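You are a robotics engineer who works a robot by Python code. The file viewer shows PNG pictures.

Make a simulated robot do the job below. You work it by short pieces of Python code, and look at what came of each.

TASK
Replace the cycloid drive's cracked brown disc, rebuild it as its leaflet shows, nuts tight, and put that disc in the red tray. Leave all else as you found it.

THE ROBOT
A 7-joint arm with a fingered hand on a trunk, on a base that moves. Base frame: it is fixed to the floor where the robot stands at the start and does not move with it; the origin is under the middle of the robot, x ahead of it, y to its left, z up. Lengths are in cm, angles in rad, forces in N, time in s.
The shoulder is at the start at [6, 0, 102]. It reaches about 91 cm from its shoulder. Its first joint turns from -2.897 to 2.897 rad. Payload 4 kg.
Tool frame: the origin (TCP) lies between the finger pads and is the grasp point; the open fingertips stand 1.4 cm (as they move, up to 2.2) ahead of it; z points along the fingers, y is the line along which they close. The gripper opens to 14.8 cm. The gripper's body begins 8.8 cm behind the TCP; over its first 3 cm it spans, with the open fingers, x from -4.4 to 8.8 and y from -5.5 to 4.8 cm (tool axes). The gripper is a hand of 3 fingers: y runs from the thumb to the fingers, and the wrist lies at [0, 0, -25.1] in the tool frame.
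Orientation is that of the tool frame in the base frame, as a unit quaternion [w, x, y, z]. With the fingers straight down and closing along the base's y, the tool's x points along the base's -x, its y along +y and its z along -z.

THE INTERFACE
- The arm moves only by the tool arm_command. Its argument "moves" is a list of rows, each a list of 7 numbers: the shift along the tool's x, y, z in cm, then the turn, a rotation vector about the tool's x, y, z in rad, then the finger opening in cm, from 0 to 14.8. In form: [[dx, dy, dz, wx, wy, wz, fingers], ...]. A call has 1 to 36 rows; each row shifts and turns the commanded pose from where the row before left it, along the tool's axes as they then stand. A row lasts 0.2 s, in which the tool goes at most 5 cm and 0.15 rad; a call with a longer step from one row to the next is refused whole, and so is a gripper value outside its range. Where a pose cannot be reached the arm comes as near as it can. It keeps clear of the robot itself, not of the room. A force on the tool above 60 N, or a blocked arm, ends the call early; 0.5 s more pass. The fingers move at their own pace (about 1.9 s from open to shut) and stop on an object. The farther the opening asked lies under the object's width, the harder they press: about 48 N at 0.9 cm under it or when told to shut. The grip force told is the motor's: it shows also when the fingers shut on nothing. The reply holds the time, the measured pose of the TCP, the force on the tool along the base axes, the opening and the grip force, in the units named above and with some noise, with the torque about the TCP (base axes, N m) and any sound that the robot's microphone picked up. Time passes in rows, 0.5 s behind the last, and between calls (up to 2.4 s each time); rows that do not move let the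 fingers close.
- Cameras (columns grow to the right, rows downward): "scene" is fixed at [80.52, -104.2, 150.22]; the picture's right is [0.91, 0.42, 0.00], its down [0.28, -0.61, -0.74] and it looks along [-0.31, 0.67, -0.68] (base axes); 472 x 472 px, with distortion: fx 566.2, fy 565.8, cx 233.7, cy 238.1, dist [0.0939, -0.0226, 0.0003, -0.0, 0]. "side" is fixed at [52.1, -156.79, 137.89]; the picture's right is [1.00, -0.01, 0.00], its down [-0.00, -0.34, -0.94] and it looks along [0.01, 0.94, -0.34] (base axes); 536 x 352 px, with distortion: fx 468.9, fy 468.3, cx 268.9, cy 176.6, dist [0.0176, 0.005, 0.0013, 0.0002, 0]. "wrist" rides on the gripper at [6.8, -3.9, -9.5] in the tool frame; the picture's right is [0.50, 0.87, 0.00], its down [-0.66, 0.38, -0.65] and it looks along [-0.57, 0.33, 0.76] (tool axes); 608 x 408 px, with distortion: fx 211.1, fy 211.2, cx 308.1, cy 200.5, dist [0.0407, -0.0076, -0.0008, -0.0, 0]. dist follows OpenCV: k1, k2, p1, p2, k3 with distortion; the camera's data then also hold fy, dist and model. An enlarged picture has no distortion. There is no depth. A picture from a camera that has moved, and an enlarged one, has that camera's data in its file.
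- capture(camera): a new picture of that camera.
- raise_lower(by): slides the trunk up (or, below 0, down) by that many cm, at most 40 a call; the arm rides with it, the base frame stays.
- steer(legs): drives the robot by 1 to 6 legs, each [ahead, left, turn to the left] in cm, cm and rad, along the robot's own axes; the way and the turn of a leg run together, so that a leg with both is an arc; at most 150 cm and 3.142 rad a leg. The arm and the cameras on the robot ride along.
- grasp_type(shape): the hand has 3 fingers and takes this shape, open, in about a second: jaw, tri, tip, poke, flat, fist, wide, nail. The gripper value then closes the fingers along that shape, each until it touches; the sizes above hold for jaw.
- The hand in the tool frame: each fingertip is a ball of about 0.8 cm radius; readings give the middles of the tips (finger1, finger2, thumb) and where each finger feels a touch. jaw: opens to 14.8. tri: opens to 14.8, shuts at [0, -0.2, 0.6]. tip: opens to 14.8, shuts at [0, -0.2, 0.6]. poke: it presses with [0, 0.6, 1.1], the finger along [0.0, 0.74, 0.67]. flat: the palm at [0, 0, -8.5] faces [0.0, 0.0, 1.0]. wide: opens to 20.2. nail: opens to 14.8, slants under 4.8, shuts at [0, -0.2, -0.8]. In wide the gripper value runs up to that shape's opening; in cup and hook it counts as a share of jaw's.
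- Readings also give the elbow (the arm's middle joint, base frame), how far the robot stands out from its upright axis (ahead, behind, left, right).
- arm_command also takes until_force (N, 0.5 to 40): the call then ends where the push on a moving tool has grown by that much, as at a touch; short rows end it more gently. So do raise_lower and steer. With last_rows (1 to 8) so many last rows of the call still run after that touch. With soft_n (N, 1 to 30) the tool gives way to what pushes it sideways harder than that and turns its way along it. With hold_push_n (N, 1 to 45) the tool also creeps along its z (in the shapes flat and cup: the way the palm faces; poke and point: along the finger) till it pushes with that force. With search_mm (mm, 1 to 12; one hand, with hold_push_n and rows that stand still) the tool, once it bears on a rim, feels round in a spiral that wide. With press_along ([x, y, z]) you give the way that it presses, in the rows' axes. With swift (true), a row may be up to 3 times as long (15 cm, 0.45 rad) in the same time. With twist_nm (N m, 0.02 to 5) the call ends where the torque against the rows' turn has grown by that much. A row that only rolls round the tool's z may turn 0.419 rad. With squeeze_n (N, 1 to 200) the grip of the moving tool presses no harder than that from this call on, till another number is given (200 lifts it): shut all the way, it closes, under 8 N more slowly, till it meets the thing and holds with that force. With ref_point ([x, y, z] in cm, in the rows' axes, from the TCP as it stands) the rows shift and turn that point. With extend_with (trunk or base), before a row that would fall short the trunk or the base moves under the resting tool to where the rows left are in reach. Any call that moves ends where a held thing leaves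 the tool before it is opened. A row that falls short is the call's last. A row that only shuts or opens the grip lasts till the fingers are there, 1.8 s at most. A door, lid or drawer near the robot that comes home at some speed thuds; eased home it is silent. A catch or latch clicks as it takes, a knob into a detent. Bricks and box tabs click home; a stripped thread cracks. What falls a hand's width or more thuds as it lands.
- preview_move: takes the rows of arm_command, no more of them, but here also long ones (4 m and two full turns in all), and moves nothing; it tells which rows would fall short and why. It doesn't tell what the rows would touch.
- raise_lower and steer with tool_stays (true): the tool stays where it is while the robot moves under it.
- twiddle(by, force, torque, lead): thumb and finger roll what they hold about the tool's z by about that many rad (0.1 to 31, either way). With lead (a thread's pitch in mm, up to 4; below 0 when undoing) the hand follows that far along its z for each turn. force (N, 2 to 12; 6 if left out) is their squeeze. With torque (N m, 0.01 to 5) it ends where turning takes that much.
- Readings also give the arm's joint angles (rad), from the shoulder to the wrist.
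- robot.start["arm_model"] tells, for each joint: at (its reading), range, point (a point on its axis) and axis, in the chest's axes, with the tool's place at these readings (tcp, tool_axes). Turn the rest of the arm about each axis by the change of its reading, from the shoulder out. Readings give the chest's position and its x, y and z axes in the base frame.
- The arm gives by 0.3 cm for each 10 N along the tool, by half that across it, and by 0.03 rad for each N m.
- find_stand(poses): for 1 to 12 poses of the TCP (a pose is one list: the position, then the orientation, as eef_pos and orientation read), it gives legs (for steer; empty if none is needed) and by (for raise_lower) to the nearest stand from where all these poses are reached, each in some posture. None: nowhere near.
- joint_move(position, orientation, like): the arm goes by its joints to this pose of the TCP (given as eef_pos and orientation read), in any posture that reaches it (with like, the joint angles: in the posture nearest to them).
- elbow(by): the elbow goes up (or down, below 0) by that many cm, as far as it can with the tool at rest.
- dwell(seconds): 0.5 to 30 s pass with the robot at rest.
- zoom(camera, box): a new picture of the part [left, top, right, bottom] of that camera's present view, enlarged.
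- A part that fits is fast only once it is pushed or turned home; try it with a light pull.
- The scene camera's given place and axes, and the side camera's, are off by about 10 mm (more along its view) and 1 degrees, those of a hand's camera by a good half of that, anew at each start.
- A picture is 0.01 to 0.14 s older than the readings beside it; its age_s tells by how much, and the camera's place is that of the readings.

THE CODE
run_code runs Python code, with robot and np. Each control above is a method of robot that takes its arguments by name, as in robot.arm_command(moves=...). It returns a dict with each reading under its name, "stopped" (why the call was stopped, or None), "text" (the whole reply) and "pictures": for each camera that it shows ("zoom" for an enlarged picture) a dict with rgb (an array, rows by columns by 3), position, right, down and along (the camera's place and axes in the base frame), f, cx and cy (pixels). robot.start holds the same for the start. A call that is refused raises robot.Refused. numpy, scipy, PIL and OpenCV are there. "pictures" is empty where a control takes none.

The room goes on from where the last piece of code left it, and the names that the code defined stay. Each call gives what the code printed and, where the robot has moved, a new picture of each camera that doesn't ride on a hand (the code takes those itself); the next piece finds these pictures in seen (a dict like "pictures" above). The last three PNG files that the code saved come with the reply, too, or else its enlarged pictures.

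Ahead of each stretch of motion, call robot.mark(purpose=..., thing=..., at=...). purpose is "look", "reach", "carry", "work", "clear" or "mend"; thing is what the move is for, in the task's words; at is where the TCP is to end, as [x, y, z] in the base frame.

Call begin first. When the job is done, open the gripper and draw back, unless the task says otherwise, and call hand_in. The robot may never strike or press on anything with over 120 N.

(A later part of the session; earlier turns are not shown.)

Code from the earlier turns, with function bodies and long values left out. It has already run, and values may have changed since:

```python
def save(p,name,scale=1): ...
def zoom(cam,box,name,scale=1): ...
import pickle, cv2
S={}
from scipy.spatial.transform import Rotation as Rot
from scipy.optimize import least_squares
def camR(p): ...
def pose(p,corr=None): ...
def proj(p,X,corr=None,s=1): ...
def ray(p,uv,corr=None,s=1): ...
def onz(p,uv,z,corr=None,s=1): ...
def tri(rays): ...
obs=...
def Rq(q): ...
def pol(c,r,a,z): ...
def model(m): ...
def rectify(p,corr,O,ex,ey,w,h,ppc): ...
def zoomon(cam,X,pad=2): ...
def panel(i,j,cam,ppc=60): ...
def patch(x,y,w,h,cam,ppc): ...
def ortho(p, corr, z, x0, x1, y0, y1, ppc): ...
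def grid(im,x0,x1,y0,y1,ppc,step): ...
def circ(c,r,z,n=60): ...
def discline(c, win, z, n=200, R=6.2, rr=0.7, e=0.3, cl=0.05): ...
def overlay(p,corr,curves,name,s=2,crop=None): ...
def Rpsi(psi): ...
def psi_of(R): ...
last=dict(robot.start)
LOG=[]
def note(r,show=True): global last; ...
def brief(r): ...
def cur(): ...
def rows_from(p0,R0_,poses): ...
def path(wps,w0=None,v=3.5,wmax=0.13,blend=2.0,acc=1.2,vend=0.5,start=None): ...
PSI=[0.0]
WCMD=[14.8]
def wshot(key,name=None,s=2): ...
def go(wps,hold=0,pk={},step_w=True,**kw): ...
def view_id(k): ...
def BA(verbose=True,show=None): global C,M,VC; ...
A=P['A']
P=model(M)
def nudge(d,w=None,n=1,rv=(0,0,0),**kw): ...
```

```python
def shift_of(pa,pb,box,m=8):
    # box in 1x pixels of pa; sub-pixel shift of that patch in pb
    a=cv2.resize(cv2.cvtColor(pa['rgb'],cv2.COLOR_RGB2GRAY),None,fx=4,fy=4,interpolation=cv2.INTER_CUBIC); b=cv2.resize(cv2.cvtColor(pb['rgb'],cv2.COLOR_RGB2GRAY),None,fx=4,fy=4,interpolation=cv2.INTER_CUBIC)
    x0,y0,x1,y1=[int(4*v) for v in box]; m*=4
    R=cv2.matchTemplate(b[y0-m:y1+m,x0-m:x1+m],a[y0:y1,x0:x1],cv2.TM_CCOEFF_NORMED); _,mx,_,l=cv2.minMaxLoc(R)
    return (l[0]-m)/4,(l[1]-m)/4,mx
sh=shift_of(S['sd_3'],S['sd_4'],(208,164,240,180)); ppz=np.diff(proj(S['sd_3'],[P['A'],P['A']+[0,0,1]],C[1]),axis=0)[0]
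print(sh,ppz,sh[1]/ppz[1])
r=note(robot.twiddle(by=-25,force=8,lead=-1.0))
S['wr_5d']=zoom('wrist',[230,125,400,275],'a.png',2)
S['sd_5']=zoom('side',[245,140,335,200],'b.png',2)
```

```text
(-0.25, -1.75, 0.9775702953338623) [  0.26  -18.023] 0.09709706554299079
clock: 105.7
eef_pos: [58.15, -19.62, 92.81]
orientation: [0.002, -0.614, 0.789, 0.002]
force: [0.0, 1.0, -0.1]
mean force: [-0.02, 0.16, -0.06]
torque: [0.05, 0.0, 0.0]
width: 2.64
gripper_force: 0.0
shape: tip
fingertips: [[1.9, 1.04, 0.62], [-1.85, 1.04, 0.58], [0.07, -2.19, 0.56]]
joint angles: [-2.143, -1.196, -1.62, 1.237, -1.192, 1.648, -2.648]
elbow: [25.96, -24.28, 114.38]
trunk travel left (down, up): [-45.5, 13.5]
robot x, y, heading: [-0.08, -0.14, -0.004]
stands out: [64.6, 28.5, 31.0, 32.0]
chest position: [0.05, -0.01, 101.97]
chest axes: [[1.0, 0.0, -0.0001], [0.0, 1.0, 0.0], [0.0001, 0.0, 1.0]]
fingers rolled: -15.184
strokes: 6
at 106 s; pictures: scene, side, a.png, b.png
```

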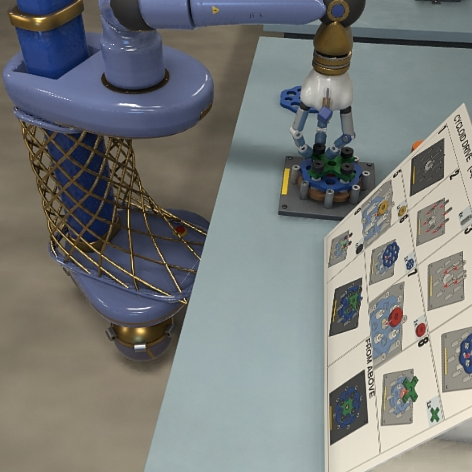

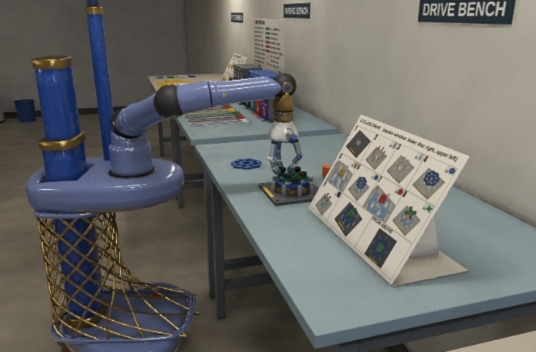

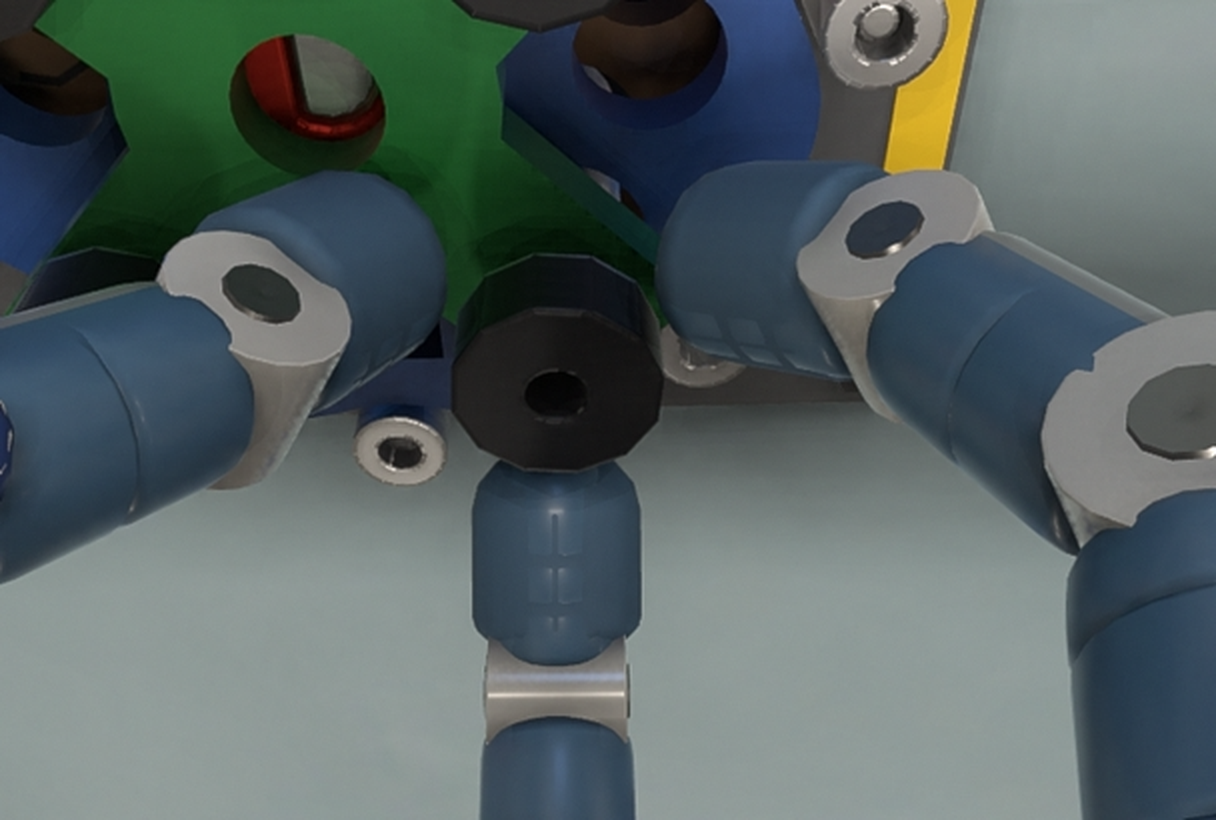

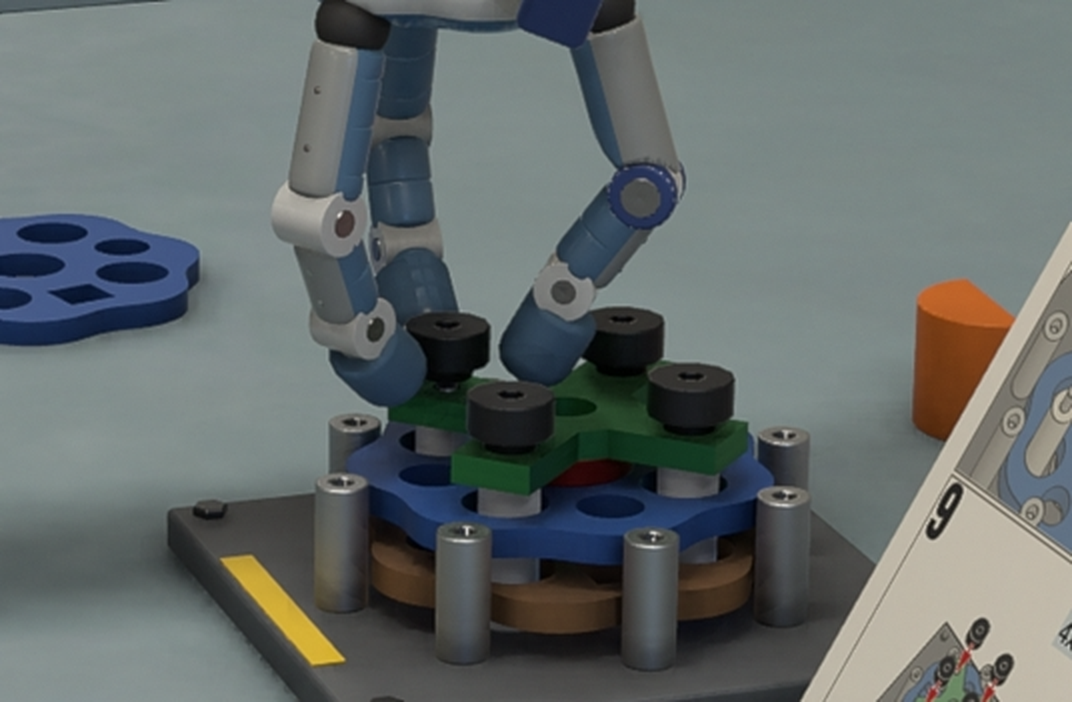

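```python
sh=shift_of(S['sd_3'],S['sd_5'],(212,164,240,178)); print(sh,sh[1]/ppz[1])
r=note(robot.twiddle(by=-25,force=8,lead=-1.0))
S['wr_6d']=zoom('wrist',[230,125,400,275],'a.png',1.5)
S['sd_6']=zoom('side',[245,140,335,200],'b.png',2)
sh=shift_of(S['sd_3'],S['sd_6'],(212,164,240,178),m=25); print(sh,sh[1]/ppz[1])
```

```text
(0.0, -6.0, 0.8101962804794312) 0.3329042247188256
clock: 135.7
eef_pos: [58.11, -19.88, 93.47]
orientation: [0.001, -0.617, 0.787, 0.006]
force: [1.1, 0.6, -0.4]
torque: [-0.04, 0.01, -0.03]
width: 1.85
gripper_force: 8.4
shape: tip
fingertips: [[1.37, 0.97, 0.5], [-1.49, 0.7, 0.53], [0.0, -1.68, 0.54]]
touch: [[0.99, 0.63, 0.5], [-0.99, 0.63, 0.62], [0.01, -1.11, 0.55]]
joint angles: [-2.152, -1.192, -1.613, 1.218, -1.19, 1.663, -2.662]
elbow: [26.07, -24.08, 114.31]
trunk travel left (down, up): [-45.5, 13.5]
robot x, y, heading: [-0.08, -0.14, -0.004]
stands out: [64.4, 28.5, 31.0, 31.8]
chest position: [0.05, -0.01, 101.97]
chest axes: [[1.0, 0.0, -0.0001], [0.0, 1.0, 0.0], [0.0001, 0.0, 1.0]]
fingers rolled: -6.283
strokes: 3
stopped: it has come off its thread and is still held
(2.75, -17.0, 0.6817432045936584) 0.9432286367033391
at 136 s; pictures: scene, side, a.png, b.png
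```

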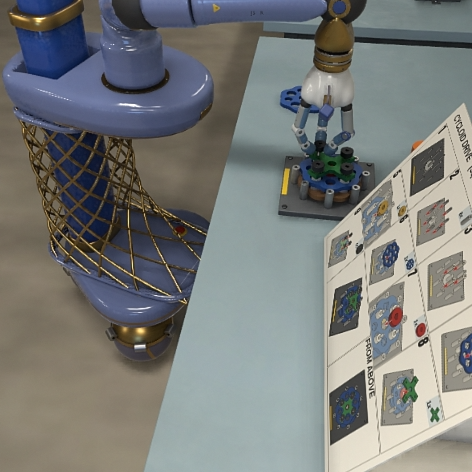

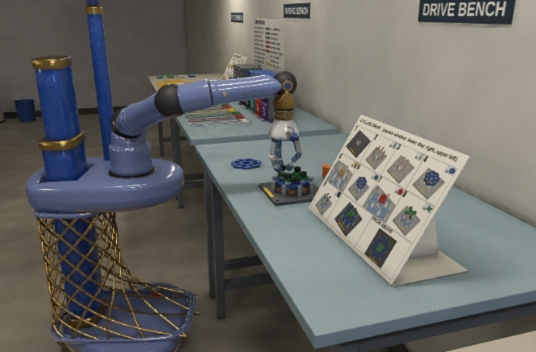

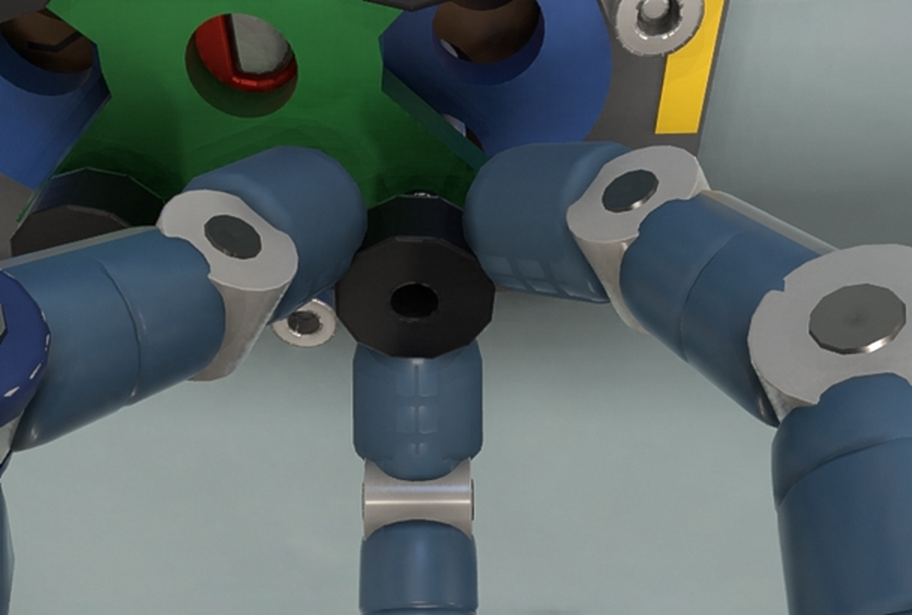

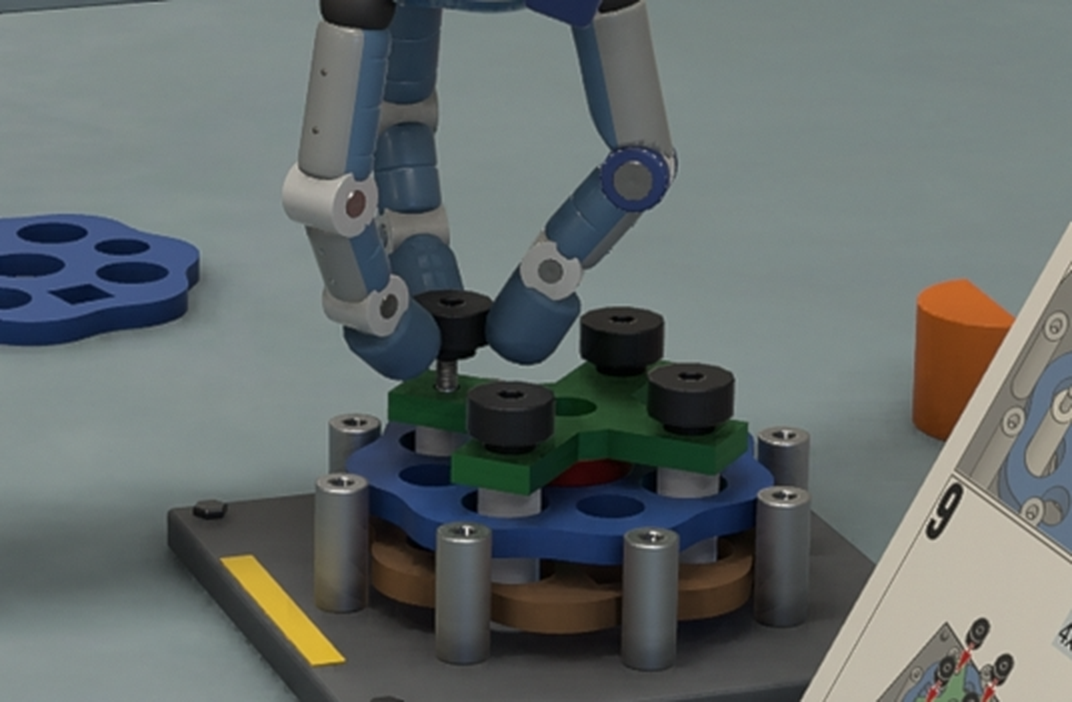

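```python
def D2B(u,v,z=0):
    y=M['yaw']; return np.array([M['cx']+u*np.cos(y)-v*np.sin(y),M['cy']+u*np.sin(y)+v*np.cos(y),z])
def B2D(X):
    y=M['yaw']; d=np.array(X[:2])-[M['cx'],M['cy']]; return np.array([d[0]*np.cos(y)+d[1]*np.sin(y),-d[0]*np.sin(y)+d[1]*np.cos(y)])
def sync():
    ps=psi_of(Rq(last['orientation'])); est=-1.4-last['joint angles'][6]
    PSI[0]=ps+2*np.pi*np.round((est-ps)/(2*np.pi)); return PSI[0]
def at(X,z): return (X[0],X[1],z)
def down(dist,step=0.1,f=2.5,**kw):
    n=int(np.ceil(dist/step)); R=Rq(last['orientation'])
    row=[*map(float,R.T@np.array([0,0,-dist/n])),0,0,0,float(WCMD[0])]
    return brief(robot.arm_command(moves=[row]*n,until_force=f,**kw))
spots=dict(A=D2B(-13.5,2.5),B=D2B(-13.5,8),C=D2B(-13.5,-3),D=D2B(-13.5,-8.5))
sync(); WCMD[0]=0; p,_=cur(); X=spots['A']; ps=PSI[0]
robot.mark(purpose='carry',thing='first nut',at=list(at(X,86.5)))
go([(at(p,95.3),ps,0),(at(D2B(-12,2.5),94.5),0.4,0),(at(X,89.5),0.0,0),(at(X,86.95),0.0,0)],squeeze_n=8,pk=dict(v=3,blend=1.5))
down(0.9)
S['sd_7']=zoom('side',[205,165,295,225],'b.png',2)
```

```text
t 139.1 pos [47.43, -22.71, 87.05] psi -0.002 tilt [0.002 0.002] F [0.0, 0.6, -0.5] T [-0.01, -0.02, 0.01] w 1.85 gf 8.2 q7 -1.295 stopped None
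    {'fingertips': [[1.37, 0.97, 0.5], [-1.49, 0.7, 0.53], [0.0, -1.54, 0.62]], 'touch': [[0.9, 0.6, 0.47], [-1.05, 0.6, 0.59], [0.03, -1.11, 0.65]], "joints allow a turn about the tool's z of": [4.712, -1.745]}
t 140.9 pos [47.45, -22.93, 86.51] psi -0.002 tilt [0.002 0.002] F [0.5, 1.2, 2.4] T [-0.05, 0.04, 0.02] w 1.79 gf 7.6 q7 -1.293 stopped stopped in row 7: the force on the tool changed by as much as was asked; the commanded pose now lies on the row's line, as far along as the tool got
    {'fingertips': [[1.36, 0.87, 0.61], [-1.38, 0.8, 0.65], [0.0, -1.54, 0.62]], 'touch': [[0.94, 0.62, 0.65], [-0.95, 0.61, 0.54], [-0.01, -1.11, 0.67]], "joints allow a turn about the tool's z of": [4.712, -1.745], 'stopped in row 7': "the force on the tool changed by as much as was asked; the commanded pose now lies on the row's line, as far along as the tool got"}
at 141 s; pictures: scene, side, b.png
```

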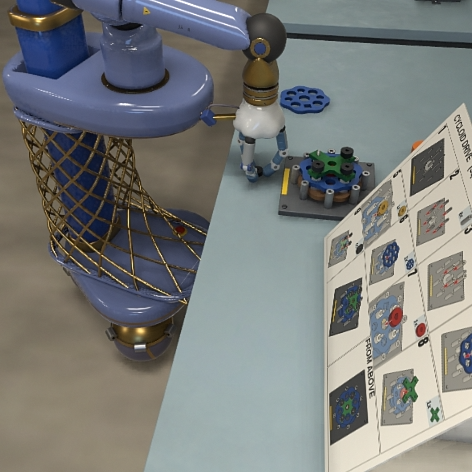

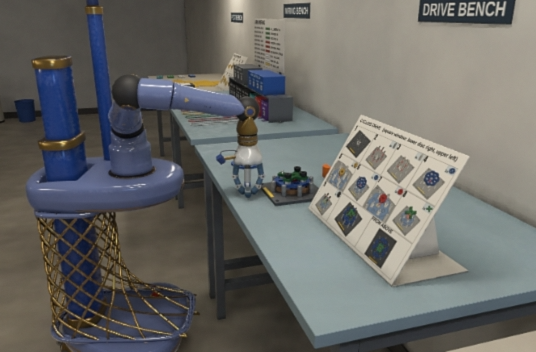

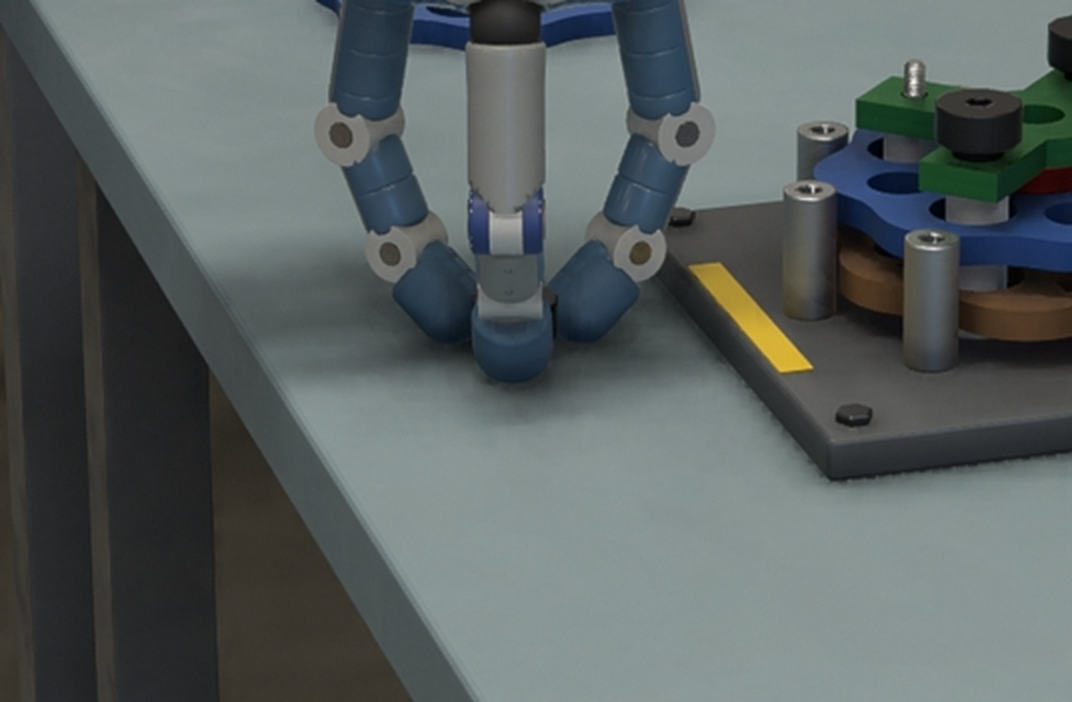

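```python
CAMOFF=np.array([6.72,-3.78,-9.53]); CAMROT=Rot.from_rotvec([-0.6448,-0.3715,1.001]).as_matrix()
def campose():
    p=robot.capture(camera='wrist')['pictures']['wrist']; R=camR(p)@CAMROT.T
    return p['position']-R@CAMOFF,R
def meanR(Ra,Rb,w): return Ra@Rot.from_rotvec(w*Rot.from_matrix(Ra.T@Rb).as_rotvec()).as_matrix()
EST={}
def update(rows=None,w=0.4):
    pr,Rr=np.array(last['eef_pos'],float),Rq(last['orientation']); pc,Rc=campose()
    pm,Rm=(pr+pc)/2,meanR(Rr,Rc,0.5)
    if rows is None or not EST: EST.update(p=pm,R=Rm); print('    cam tcp',pc); return
    p,R=EST['p'].copy(),EST['R']
    for r_ in rows: p=p+R@np.array(r_[:3]); R=R@Rot.from_rotvec(r_[3:6]).as_matrix()
    print('    cmd',p,'read-cmd',pr-p,'cam-cmd',pc-p,'rot',Rot.from_matrix(Rr@R.T).as_rotvec(),Rot.from_matrix(Rc@R.T).as_rotvec())
    EST.update(p=p+w*(pm-p),R=meanR(R,Rm,w))
def cur(): return EST['p'].copy(),EST['R'].copy()
def brief(r):
    note(r,False); R=Rq(r['orientation'])
    print('t',r['clock'],'pos',r['eef_pos'],'psi %.3f'%psi_of(R),'tilt',np.round(R[:2,2],3),'F',r.get('mean force',r['force']),'T',r['torque'],'w',r['width'],'gf',r['gripper_force'],'q7',r['joint angles'][6],'elbow',r['elbow'],'stopped',r['stopped'])
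    ex_={k:v for k,v in r.items() if k not in ('pictures','text','clock','eef_pos','orientation','force','mean force','torque','width','gripper_force','joint angles','stopped','shape','elbow','trunk travel left (down, up)','robot x, y, heading','stands out','chest position','chest axes') and not k.startswith('joints allow') and not k.startswith('stopped')}
    print('   ',ex_); return r
def send(rows,w=0.4,**kw):
    assert len(rows)<=36,len(rows)
    r=brief(robot.arm_command(moves=rows,**kw)); WCMD[0]=rows[-1][6]
    update(None if (r['stopped'] or 'hold_push_n' in kw or 'soft_n' in kw) else rows,w); sync(); return r
def go(wps,hold=0,pk={},pre=[],post=[],**kw):
    rows,K=path(wps,**pk)
    for r_ in rows: r_[6]=float(K[4])
    return send(pre+rows+[[0,0,0,0,0,0,float(K[4])]]*hold+post,**kw)
def nudge(d,w=None,n=1,rv=(0,0,0),**kw):
    R=EST['R']; w=WCMD[0] if w is None else w
    return send([[*map(float,R.T@np.array(d,float)/n),*map(float,R.T@np.array(rv,float)/n),float(w)]]*n,**kw)
def down(dist,step=0.1,f=2.5,**kw):
    return nudge((0,0,-dist),n=int(np.ceil(dist/step-1e-6)),until_force=f,**kw)
def grip(w): return [[0,0,0,0,0,0,float(w)]]
update(); sync()
NUT={'A':dict(park=cur()[0])}
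p,_=cur(); X=P['B']
robot.mark(purpose='clear',thing='first nut',at=list(at(p,90)))
send(grip(3.3))
robot.mark(purpose='reach',thing='second nut',at=list(at(X,92.5)))
go([(at(p,89),0,3.3),(at(D2B(-11,2.5),95.3),-0.4,3.3),(at(X,95.5),-1.83,3.3),(at(X,94.2),-1.83,3.3)],pk=dict(v=3.5,wmax=0.145,blend=1.5))
S['wr_8d']=zoom('wrist',[230,125,400,275],'a.png',2)
S['sc_8']=zoom('scene',[225,130,325,230],'b.png',1.5)
for k in 'ABCD': print(k,proj(S['wr_8d'],P[k],C[2],2))
```

```text
cam tcp [ 47.489 -22.943  86.476]
t 142.4 pos [47.45, -22.95, 86.47] psi -0.002 tilt [0.002 0.002] F [-0.07, -0.02, 1.47] T [-0.01, -0.04, -0.01] w 3.44 gf 8.1 q7 -1.293 elbow [15.69, -28.69, 117.52] stopped None
    {'fingertips': [[1.91, 1.1, 0.53], [-1.86, 1.09, 0.51], [-0.02, -2.28, 0.47]]}
    cmd [ 47.47  -22.937  86.493] read-cmd [-0.02  -0.013 -0.023] cam-cmd [ 0.026 -0.022 -0.068] rot [ 0.    -0.    -0.001] [0.    0.001 0.001]
t 146.3 pos [62.75, -17.99, 94.11] psi -1.825 tilt [-0.002 -0.001] F [0.2, -0.2, -0.6] T [0.01, 0.04, 0.0] w 3.48 gf 0.1 q7 0.318 elbow [30.12, -17.19, 118.04] stopped None
    {'fingertips': [[2.23, 1.18, 0.63], [-2.08, 1.19, 0.64], [-0.01, -2.47, 0.61]]}
    cmd [ 62.751 -18.19   94.2  ] read-cmd [-0.001  0.2   -0.09 ] cam-cmd [-0.049  0.338 -0.076] rot [-0.001  0.002  0.005] [-0.004  0.004  0.006]
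A [[136.554 342.229]]
B [[553.034 330.898]]
C [[230.85  610.215]]
D [[567.993 602.795]]
at 146 s; pictures: scene, side, a.png, b.png
```

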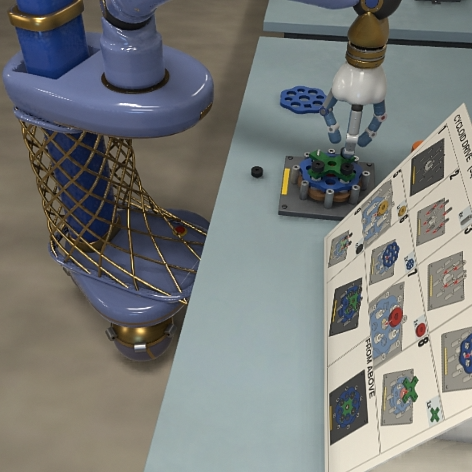

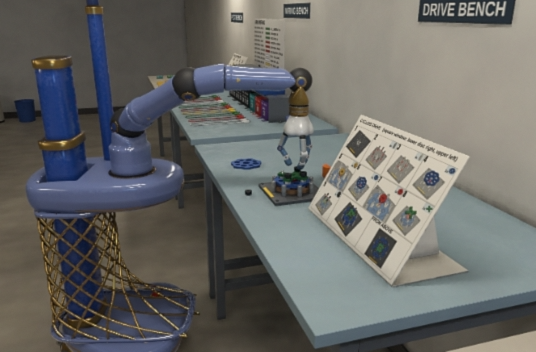

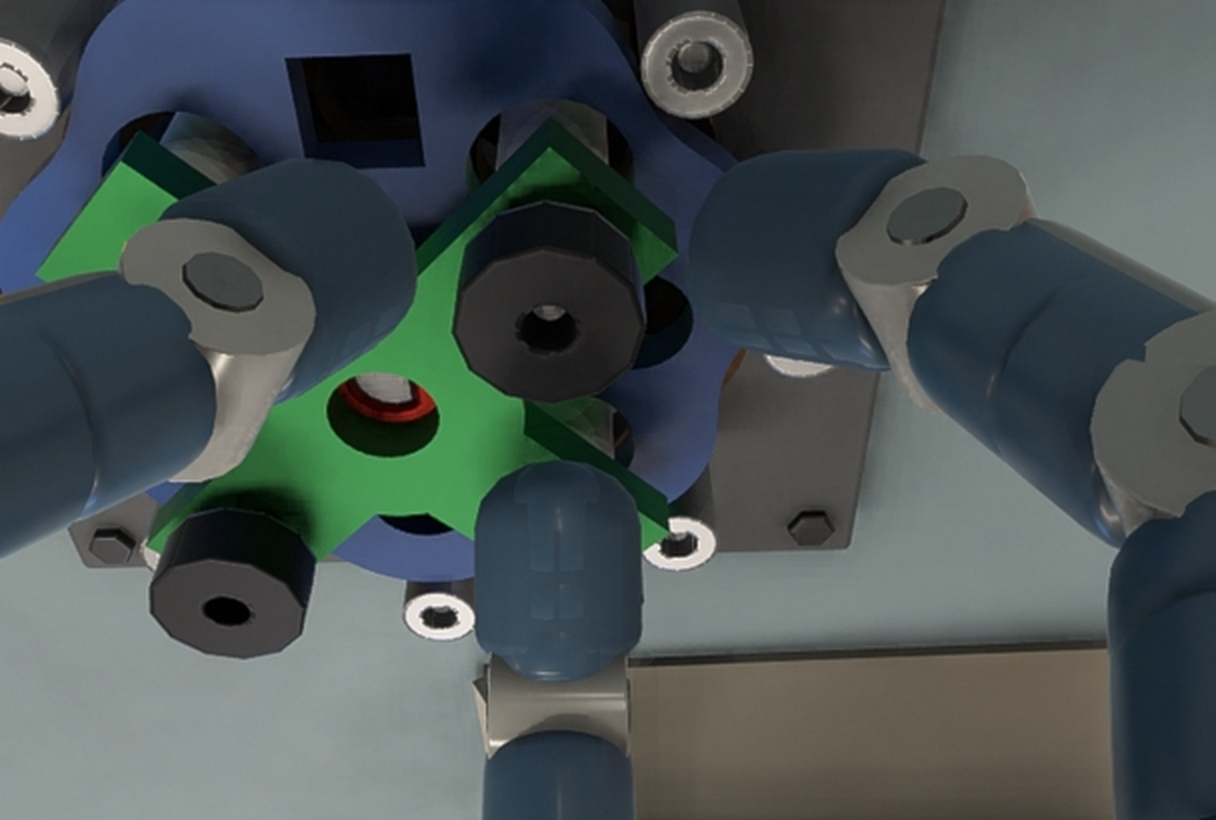

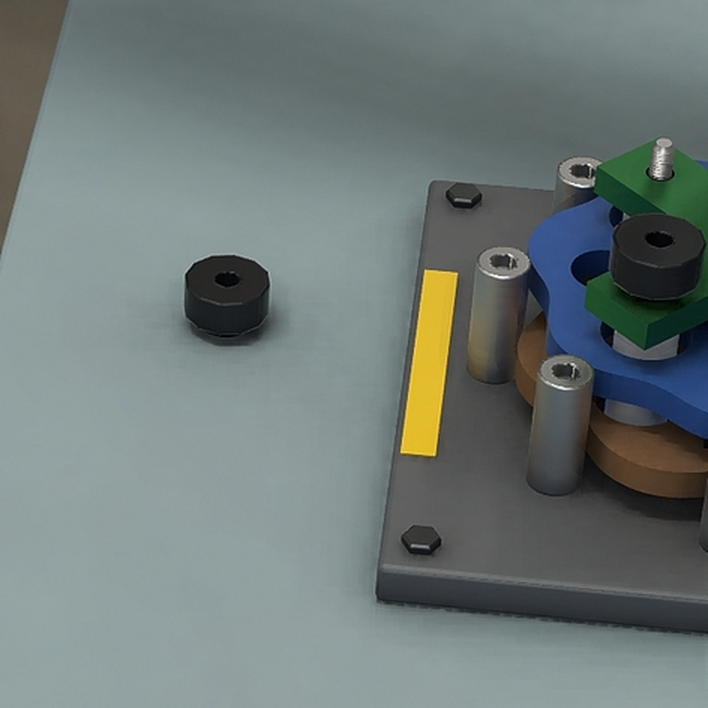

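```python
obs['wr_8d']=dict(B=(548,328),C=(227,610),R6=(696,64),R3=(439,617),R4=(680,544),b4=(810,527),b2=(110,545))
print(campose()[0])
go([(at(X,92.5),-2.3,3.3)],pk=dict(v=1.0,wmax=0.1),until_force=4)
print(X)
```

```text
[ 62.702 -17.852  94.124]
t 148.0 pos [62.86, -18.01, 92.59] psi -2.299 tilt [0.002 0.001] F [-0.4, -0.2, -0.3] T [0.0, 0.03, 0.02] w 3.49 gf 0.1 q7 0.796 elbow [30.08, -17.38, 117.74] stopped None
    {'fingertips': [[2.23, 1.18, 0.63], [-2.08, 1.19, 0.64], [-0.01, -2.47, 0.61]]}
    cmd [ 62.751 -18.19   92.5  ] read-cmd [0.109 0.18  0.09 ] cam-cmd [-0.031  0.443 -0.06 ] rot [ 0.001 -0.002  0.001] [0.002 0.001 0.001]
[ 62.751 -18.19   92.345]
at 148 s; pictures: scene, side
```

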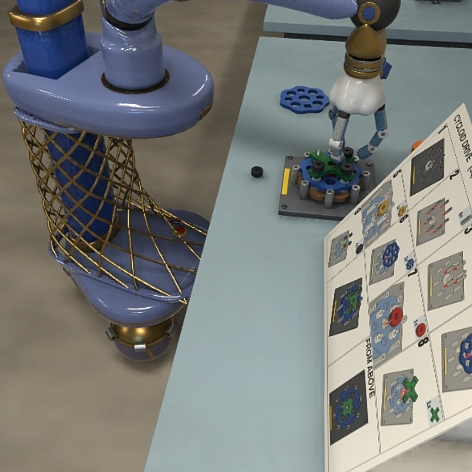

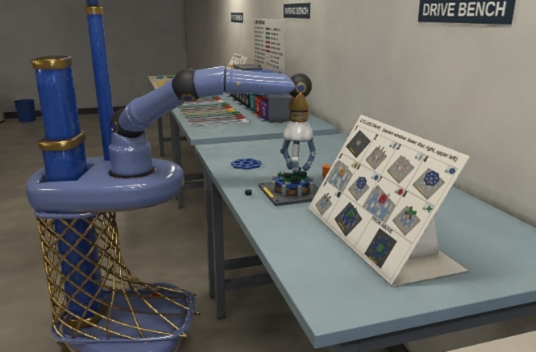

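```python
S['wr_9d']=zoom('wrist',[230,125,400,275],'a.png',2)
for k in 'ABCD': print(k,proj(S['wr_9d'],P[k],C[2],2))
def toolcam(p):
    q=dict(p); q['position']=CAMOFF.copy(); q['right'],q['down'],q['along']=CAMROT.T; return q
print(proj(toolcam(S['wr_9d']),[[0,0,0],[0,0,0.17],[0,0,0.3]],C[2],2))
```

```text
A [[209.116 581.884]]
B [[566.476 432.039]]
C [[435.959 778.765]]
D [[750.367 676.804]]
[[554.688 407.543]
 [554.787 397.066]
 [554.862 389.202]]
at 148 s; pictures: a.png
```

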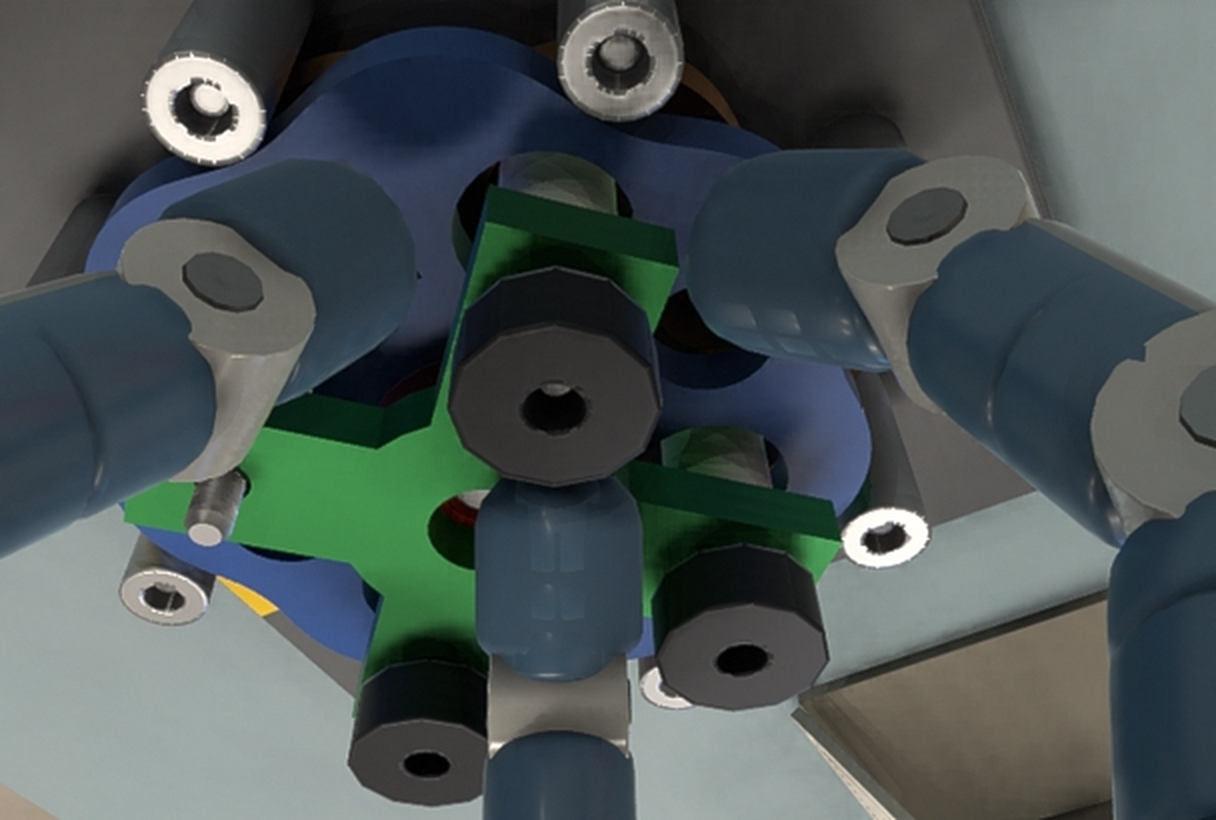

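```python
obs['wr_9d']=dict(B=(555,409),C=(427,765),D=(742,659),R6=(621,62),R7=(204,108),R4=(885,537),R1=(164,597))
obs['wr_4d']=dict(C=(384,649),D=(706,746),B=(927,537),R2=(242,531),R7=(906,79),R8=(484,45))
def pnp(k,o=None,P_=None,sp=0.5,sr=0.004):
    o=o or obs[k]; P_=P_ or P; ks=list(o); X=np.array([P_[a] for a in ks]); U=np.array([o[a] for a in ks],float)
    sg=np.array([3.0 if a[0]=='R' else 1.0 for a in ks])[:,None]
    r=least_squares(lambda v: np.r_[((proj(S[k],X,C[2]+v,2)-U)/sg).ravel(),v[:3]/sp,v[3:]/sr],np.zeros(6))
    Rc,t=pose(S[k],C[2]+r.x); Rt,tt=pose(toolcam(S[k]),C[2]); R=Rc@Rt.T
    return t-R@tt,R,np.sqrt(np.mean(r.fun**2))
for k in ['wr_1d','wr_2d','wr_3d','wr_4d','wr_8d','wr_9d']:
    t,R,e=pnp(k); Rg=camR(S[k])@CAMROT.T; g=S[k]['position']-Rg@CAMOFF
    l=min(LOG,key=lambda l:np.linalg.norm(np.array(l['eef_pos'])-g)+5*Rot.from_matrix(Rq(l['orientation'])@Rg.T).magnitude())
    print(k,'pnp',t,R[:2,2],round(e,2),'given-pnp',g-t,'read-pnp',l['eef_pos']-t,Rg[:2,2],Rq(l['orientation'])[:2,2])
```

```text
wr_1d pnp [ 47.036 -23.939 100.933] [-0.001  0.002] 0.43 given-pnp [-0.008 -0.087 -0.002] read-pnp [-0.066  0.039  0.127] [0. 0.] [-0.002  0.   ]
wr_2d pnp [ 57.927 -20.     95.394] [-0.004 -0.   ] 0.66 given-pnp [0.069 0.079 0.075] read-pnp [-0.037  0.08  -0.064] [-0.005 -0.001] [-0.006 -0.001]
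wr_3d pnp [ 58.199 -19.757  92.672] [0.002 0.003] 0.24 given-pnp [-0.076 -0.01  -0.074] read-pnp [-0.009 -0.083 -0.062] [0.002 0.003] [0.004 0.002]
wr_4d pnp [ 58.008 -19.689  92.593] [ 0.006 -0.002] 0.16 given-pnp [-0.1    0.022 -0.062] read-pnp [-0.128  0.009  0.047] [ 0.006 -0.001] [ 0.005 -0.004]
wr_8d pnp [ 62.764 -17.884  94.105] [-0.    -0.005] 0.43 given-pnp [-0.062  0.033  0.019] read-pnp [-0.014 -0.106  0.005] [-0.004 -0.004] [-0.002 -0.001]
wr_9d pnp [ 62.786 -18.027  92.519] [0.001 0.002] 0.32 given-pnp [-0.066  0.281 -0.079] read-pnp [0.074 0.017 0.071] [-0.001  0.002] [0.002 0.001]
at 148 s; pictures: none, as the robot has not moved
```

```python
def undo(maxcalls=3):
    tot=0
    for i in range(maxcalls):
        r=brief(robot.twiddle(by=-31,force=8,lead=-1.0)); tot+=r['fingers rolled']
        if r['stopped']: break
    print('total',tot); update(); sync(); WCMD[0]=0 if r['stopped'] and 'held' in r['stopped'] else r['width']; return r
robot.mark(purpose='work',thing='second nut',at=list(at(X,93.4)))
r=undo(2)
S['sd_10']=zoom('side',[245,140,335,200],'b.png',1.5)
```

```text
t 219.9 pos [62.82, -18.15, 92.94] psi 1.201 tilt [-0.007  0.003] F [-0.2, 0.06, -0.45] T [0.02, 0.0, 0.0] w 2.06 gf 0.2 q7 -2.606 elbow [30.99, -20.31, 112.95] stopped None
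    {'fingertips': [[1.67, 0.87, 0.6], [-1.52, 0.85, 0.63], [0.03, -1.78, 0.58]], 'touch': [[0.97, 0.62, 0.54], [-0.97, 0.43, 0.65], [-0.05, -1.14, 0.55]], 'fingers rolled': -19.199, 'strokes': 7}
t 289.7 pos [62.88, -18.36, 92.91] psi 1.201 tilt [-0.003  0.001] F [-0.17, -0.06, -0.01] T [-0.02, 0.04, -0.02] w 2.93 gf 0.1 q7 -2.602 elbow [30.76, -20.31, 112.9] stopped None
    {'fingertips': [[2.01, 1.11, 0.67], [-2.06, 1.09, 0.58], [0.01, -2.17, 0.58]], 'fingers rolled': -15.708, 'strokes': 6}
total -34.907000000000004
    cam tcp [ 62.962 -18.203  92.955]
at 290 s; pictures: scene, side, b.png
```

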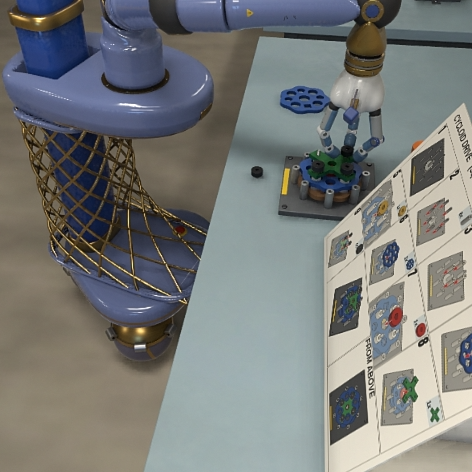

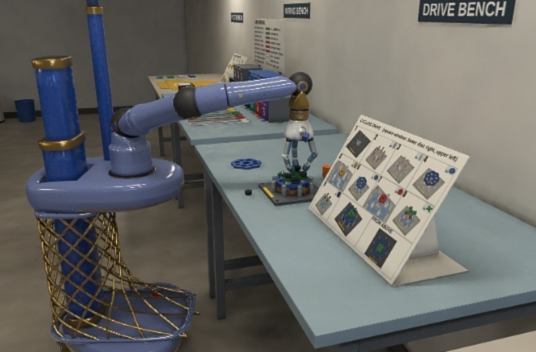

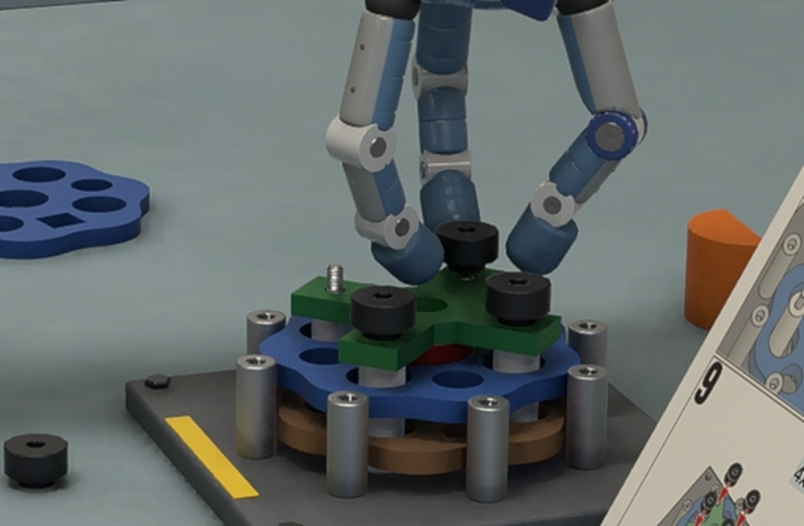

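```python
sh=shift_of(S['sd_3'],S['sd_10'],(302,155,328,166),m=20); print(sh,sh[1]/ppz[1])
S['wr_10d']=zoom('wrist',[230,125,400,275],'a.png',2)
S['sd_10z']=zoom('side',[275,155,320,185],'b.png',2)
S['sc_10z']=zoom('scene',[305,130,375,190],'c.png',2)
print(last['text'])
```

```text
(-10.5, 5.25, 0.7878393530845642) -0.29129119662897235
clock: 289.7
eef_pos: [62.88, -18.36, 92.91]
orientation: [-0.001, -0.565, 0.825, 0.001]
force: [0.4, 0.5, 0.1]
mean force: [-0.17, -0.06, -0.01]
torque: [-0.02, 0.04, -0.02]
width: 2.93
gripper_force: 0.1
shape: tip
fingertips: [[2.01, 1.11, 0.67], [-2.06, 1.09, 0.58], [0.01, -2.17, 0.58]]
joint angles: [-2.342, -1.229, -1.662, 0.963, -1.236, 1.695, -2.602]
elbow: [30.76, -20.31, 112.9]
trunk travel left (down, up): [-45.5, 13.5]
robot x, y, heading: [-0.08, -0.14, -0.004]
stands out: [69.3, 28.5, 31.0, 29.0]
chest position: [0.05, -0.01, 101.98]
chest axes: [[1.0, 0.0, -0.0001], [0.0, 1.0, 0.0], [0.0001, 0.0, 1.0]]
fingers rolled: -15.708
strokes: 6
at 290 s; pictures: a.png, b.png, c.png
```

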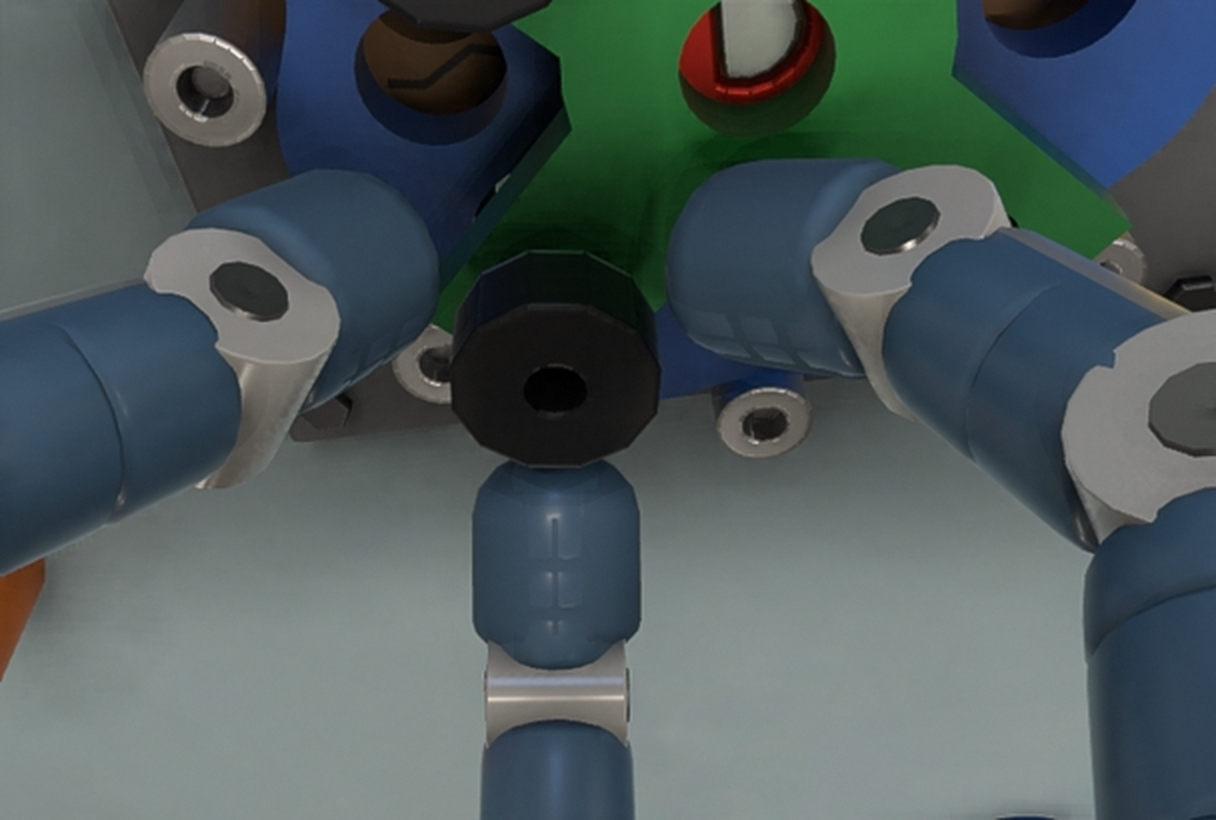

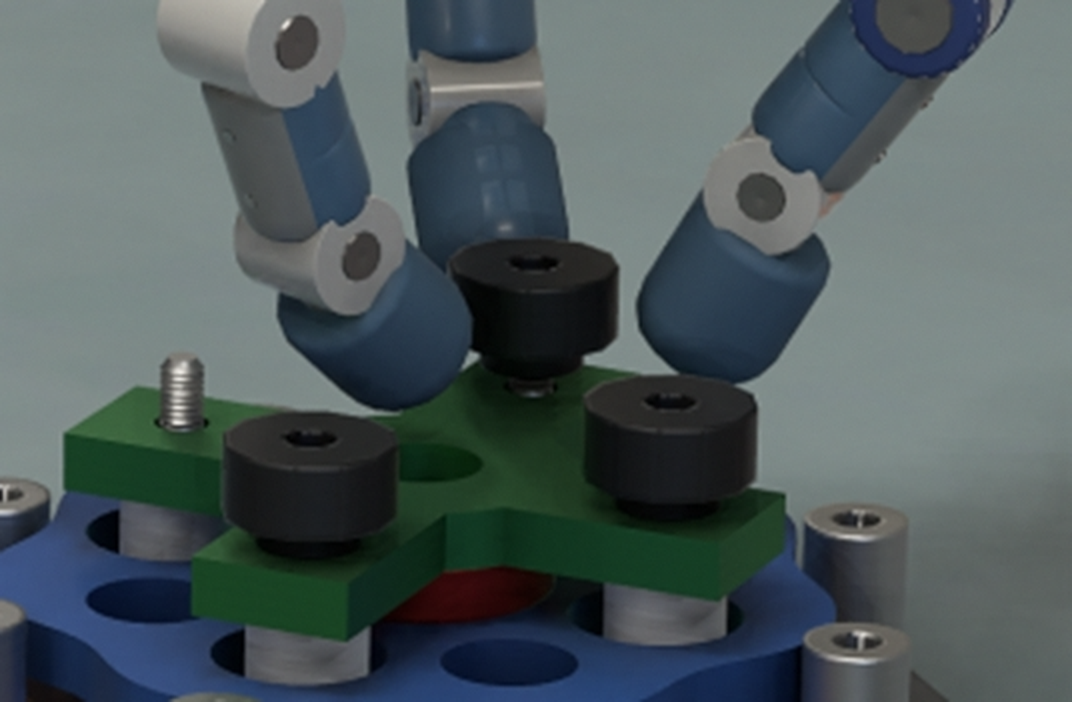

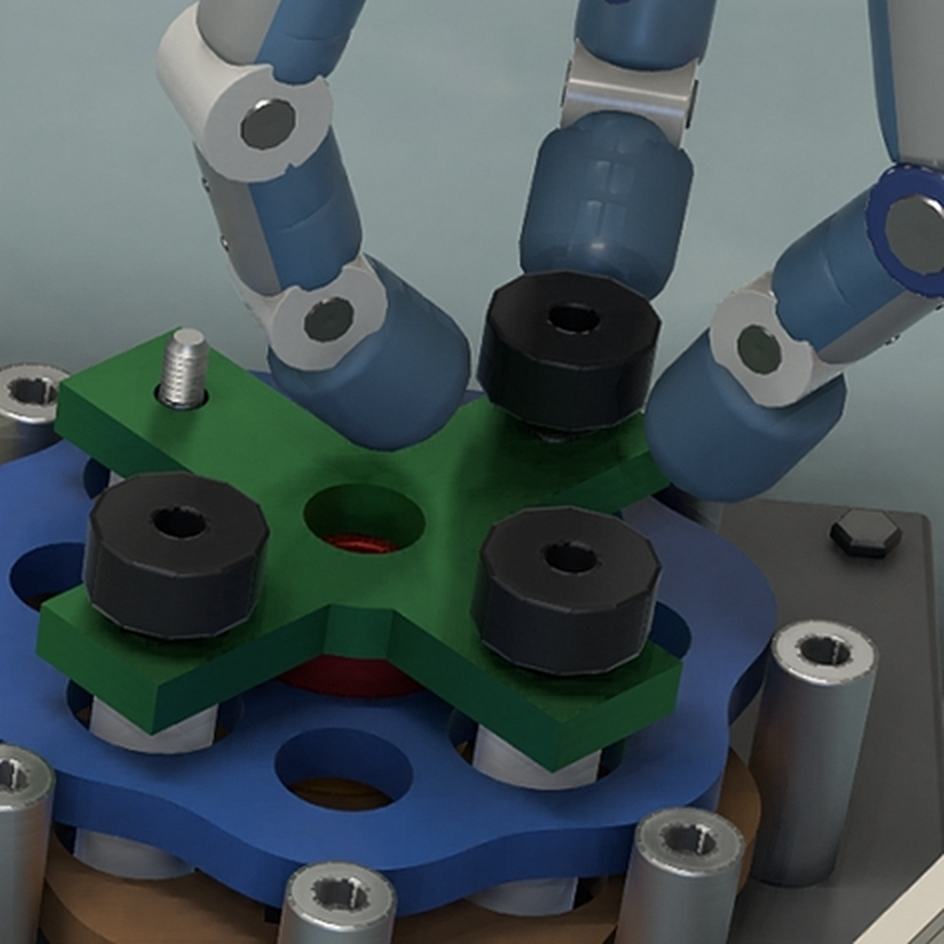

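```python
def height(p,corr,XY,uv,s=2):
    r=least_squares(lambda z: proj(p,[XY[0],XY[1],z[0]],corr,s)[0]-uv,[92.]); return round(r.x[0],3),np.round(r.fun,1)
for k,a,b in [('B',(534,262),(574,317)),('C',(311,438),(179,521)),('D',(670,401),(572,556)),('A',(182,357),(189,339))]:
    print(k,height(S['sd_10z'],C[1],P[k],a),height(S['sc_10z'],C[0],P[k],b))
print('cross top at A',height(S['sd_10z'],C[1],P['A'],(182,423)),height(S['sc_10z'],C[0],P['A'],(183,396)))
```

```text
B (np.float64(92.692), array([-1.3, -0. ])) (np.float64(92.684), array([-2. , -0.3]))
C (np.float64(92.335), array([-1.6, -0. ])) (np.float64(92.34), array([-1.2, -0.2]))
D (np.float64(92.342), array([-0.1, -0. ])) (np.float64(92.35), array([-2.8, -0.5]))
A (np.float64(91.843), array([-1.2, -0. ])) (np.float64(91.818), array([-2.6, -0.3]))
cross top at A (np.float64(90.922), array([-2.2, -0. ])) (np.float64(90.913), array([-4.1, -0.5]))
at 290 s; pictures: none, as the robot has not moved
```

```python
send(grip(0),squeeze_n=8)
nudge((0,0,1.2),n=8,until_force=4)
S['sd_11z']=zoom('side',[275,150,320,180],'b.png',1.5)
```

```text
t 290.8 pos [62.88, -18.36, 92.87] psi 1.201 tilt [-0.003  0.001] F [-0.07, 0.03, 0.42] T [-0.01, 0.03, 0.01] w 1.95 gf 7.8 q7 -2.602 elbow [31.08, -20.04, 112.91] stopped None
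    {'fingertips': [[1.53, 0.86, 0.55], [-1.55, 0.83, 0.63], [-0.01, -1.66, 0.45]], 'touch': [[0.93, 0.64, 0.61], [-0.95, 0.63, 0.51], [0.05, -1.09, 0.49]]}
    cmd [ 62.921 -18.281  92.933] read-cmd [-0.041 -0.079 -0.063] cam-cmd [ 0.041  0.079 -0.017] rot [-0.    -0.     0.001] [ 0.001  0.    -0.001]
t 292.0 pos [62.91, -18.37, 92.88] psi 1.201 tilt [-0.003  0.001] F [-0.5, 0.4, 0.4] T [-0.02, 0.0, 0.0] w 1.94 gf 8.3 q7 -2.602 elbow [31.08, -20.04, 112.91] stopped stopped in row 3: the force on the tool changed by as much as was asked; the commanded pose now lies on the row's line, as far along as the tool got
    {'fingertips': [[1.53, 0.86, 0.55], [-1.47, 0.88, 0.61], [-0.01, -1.66, 0.45]], 'touch': [[0.98, 0.58, 0.48], [-0.96, 0.58, 0.62], [-0.02, -1.07, 0.47]]}
    cam tcp [ 62.991 -18.211  92.926]
at 292 s; pictures: scene, side, b.png
```

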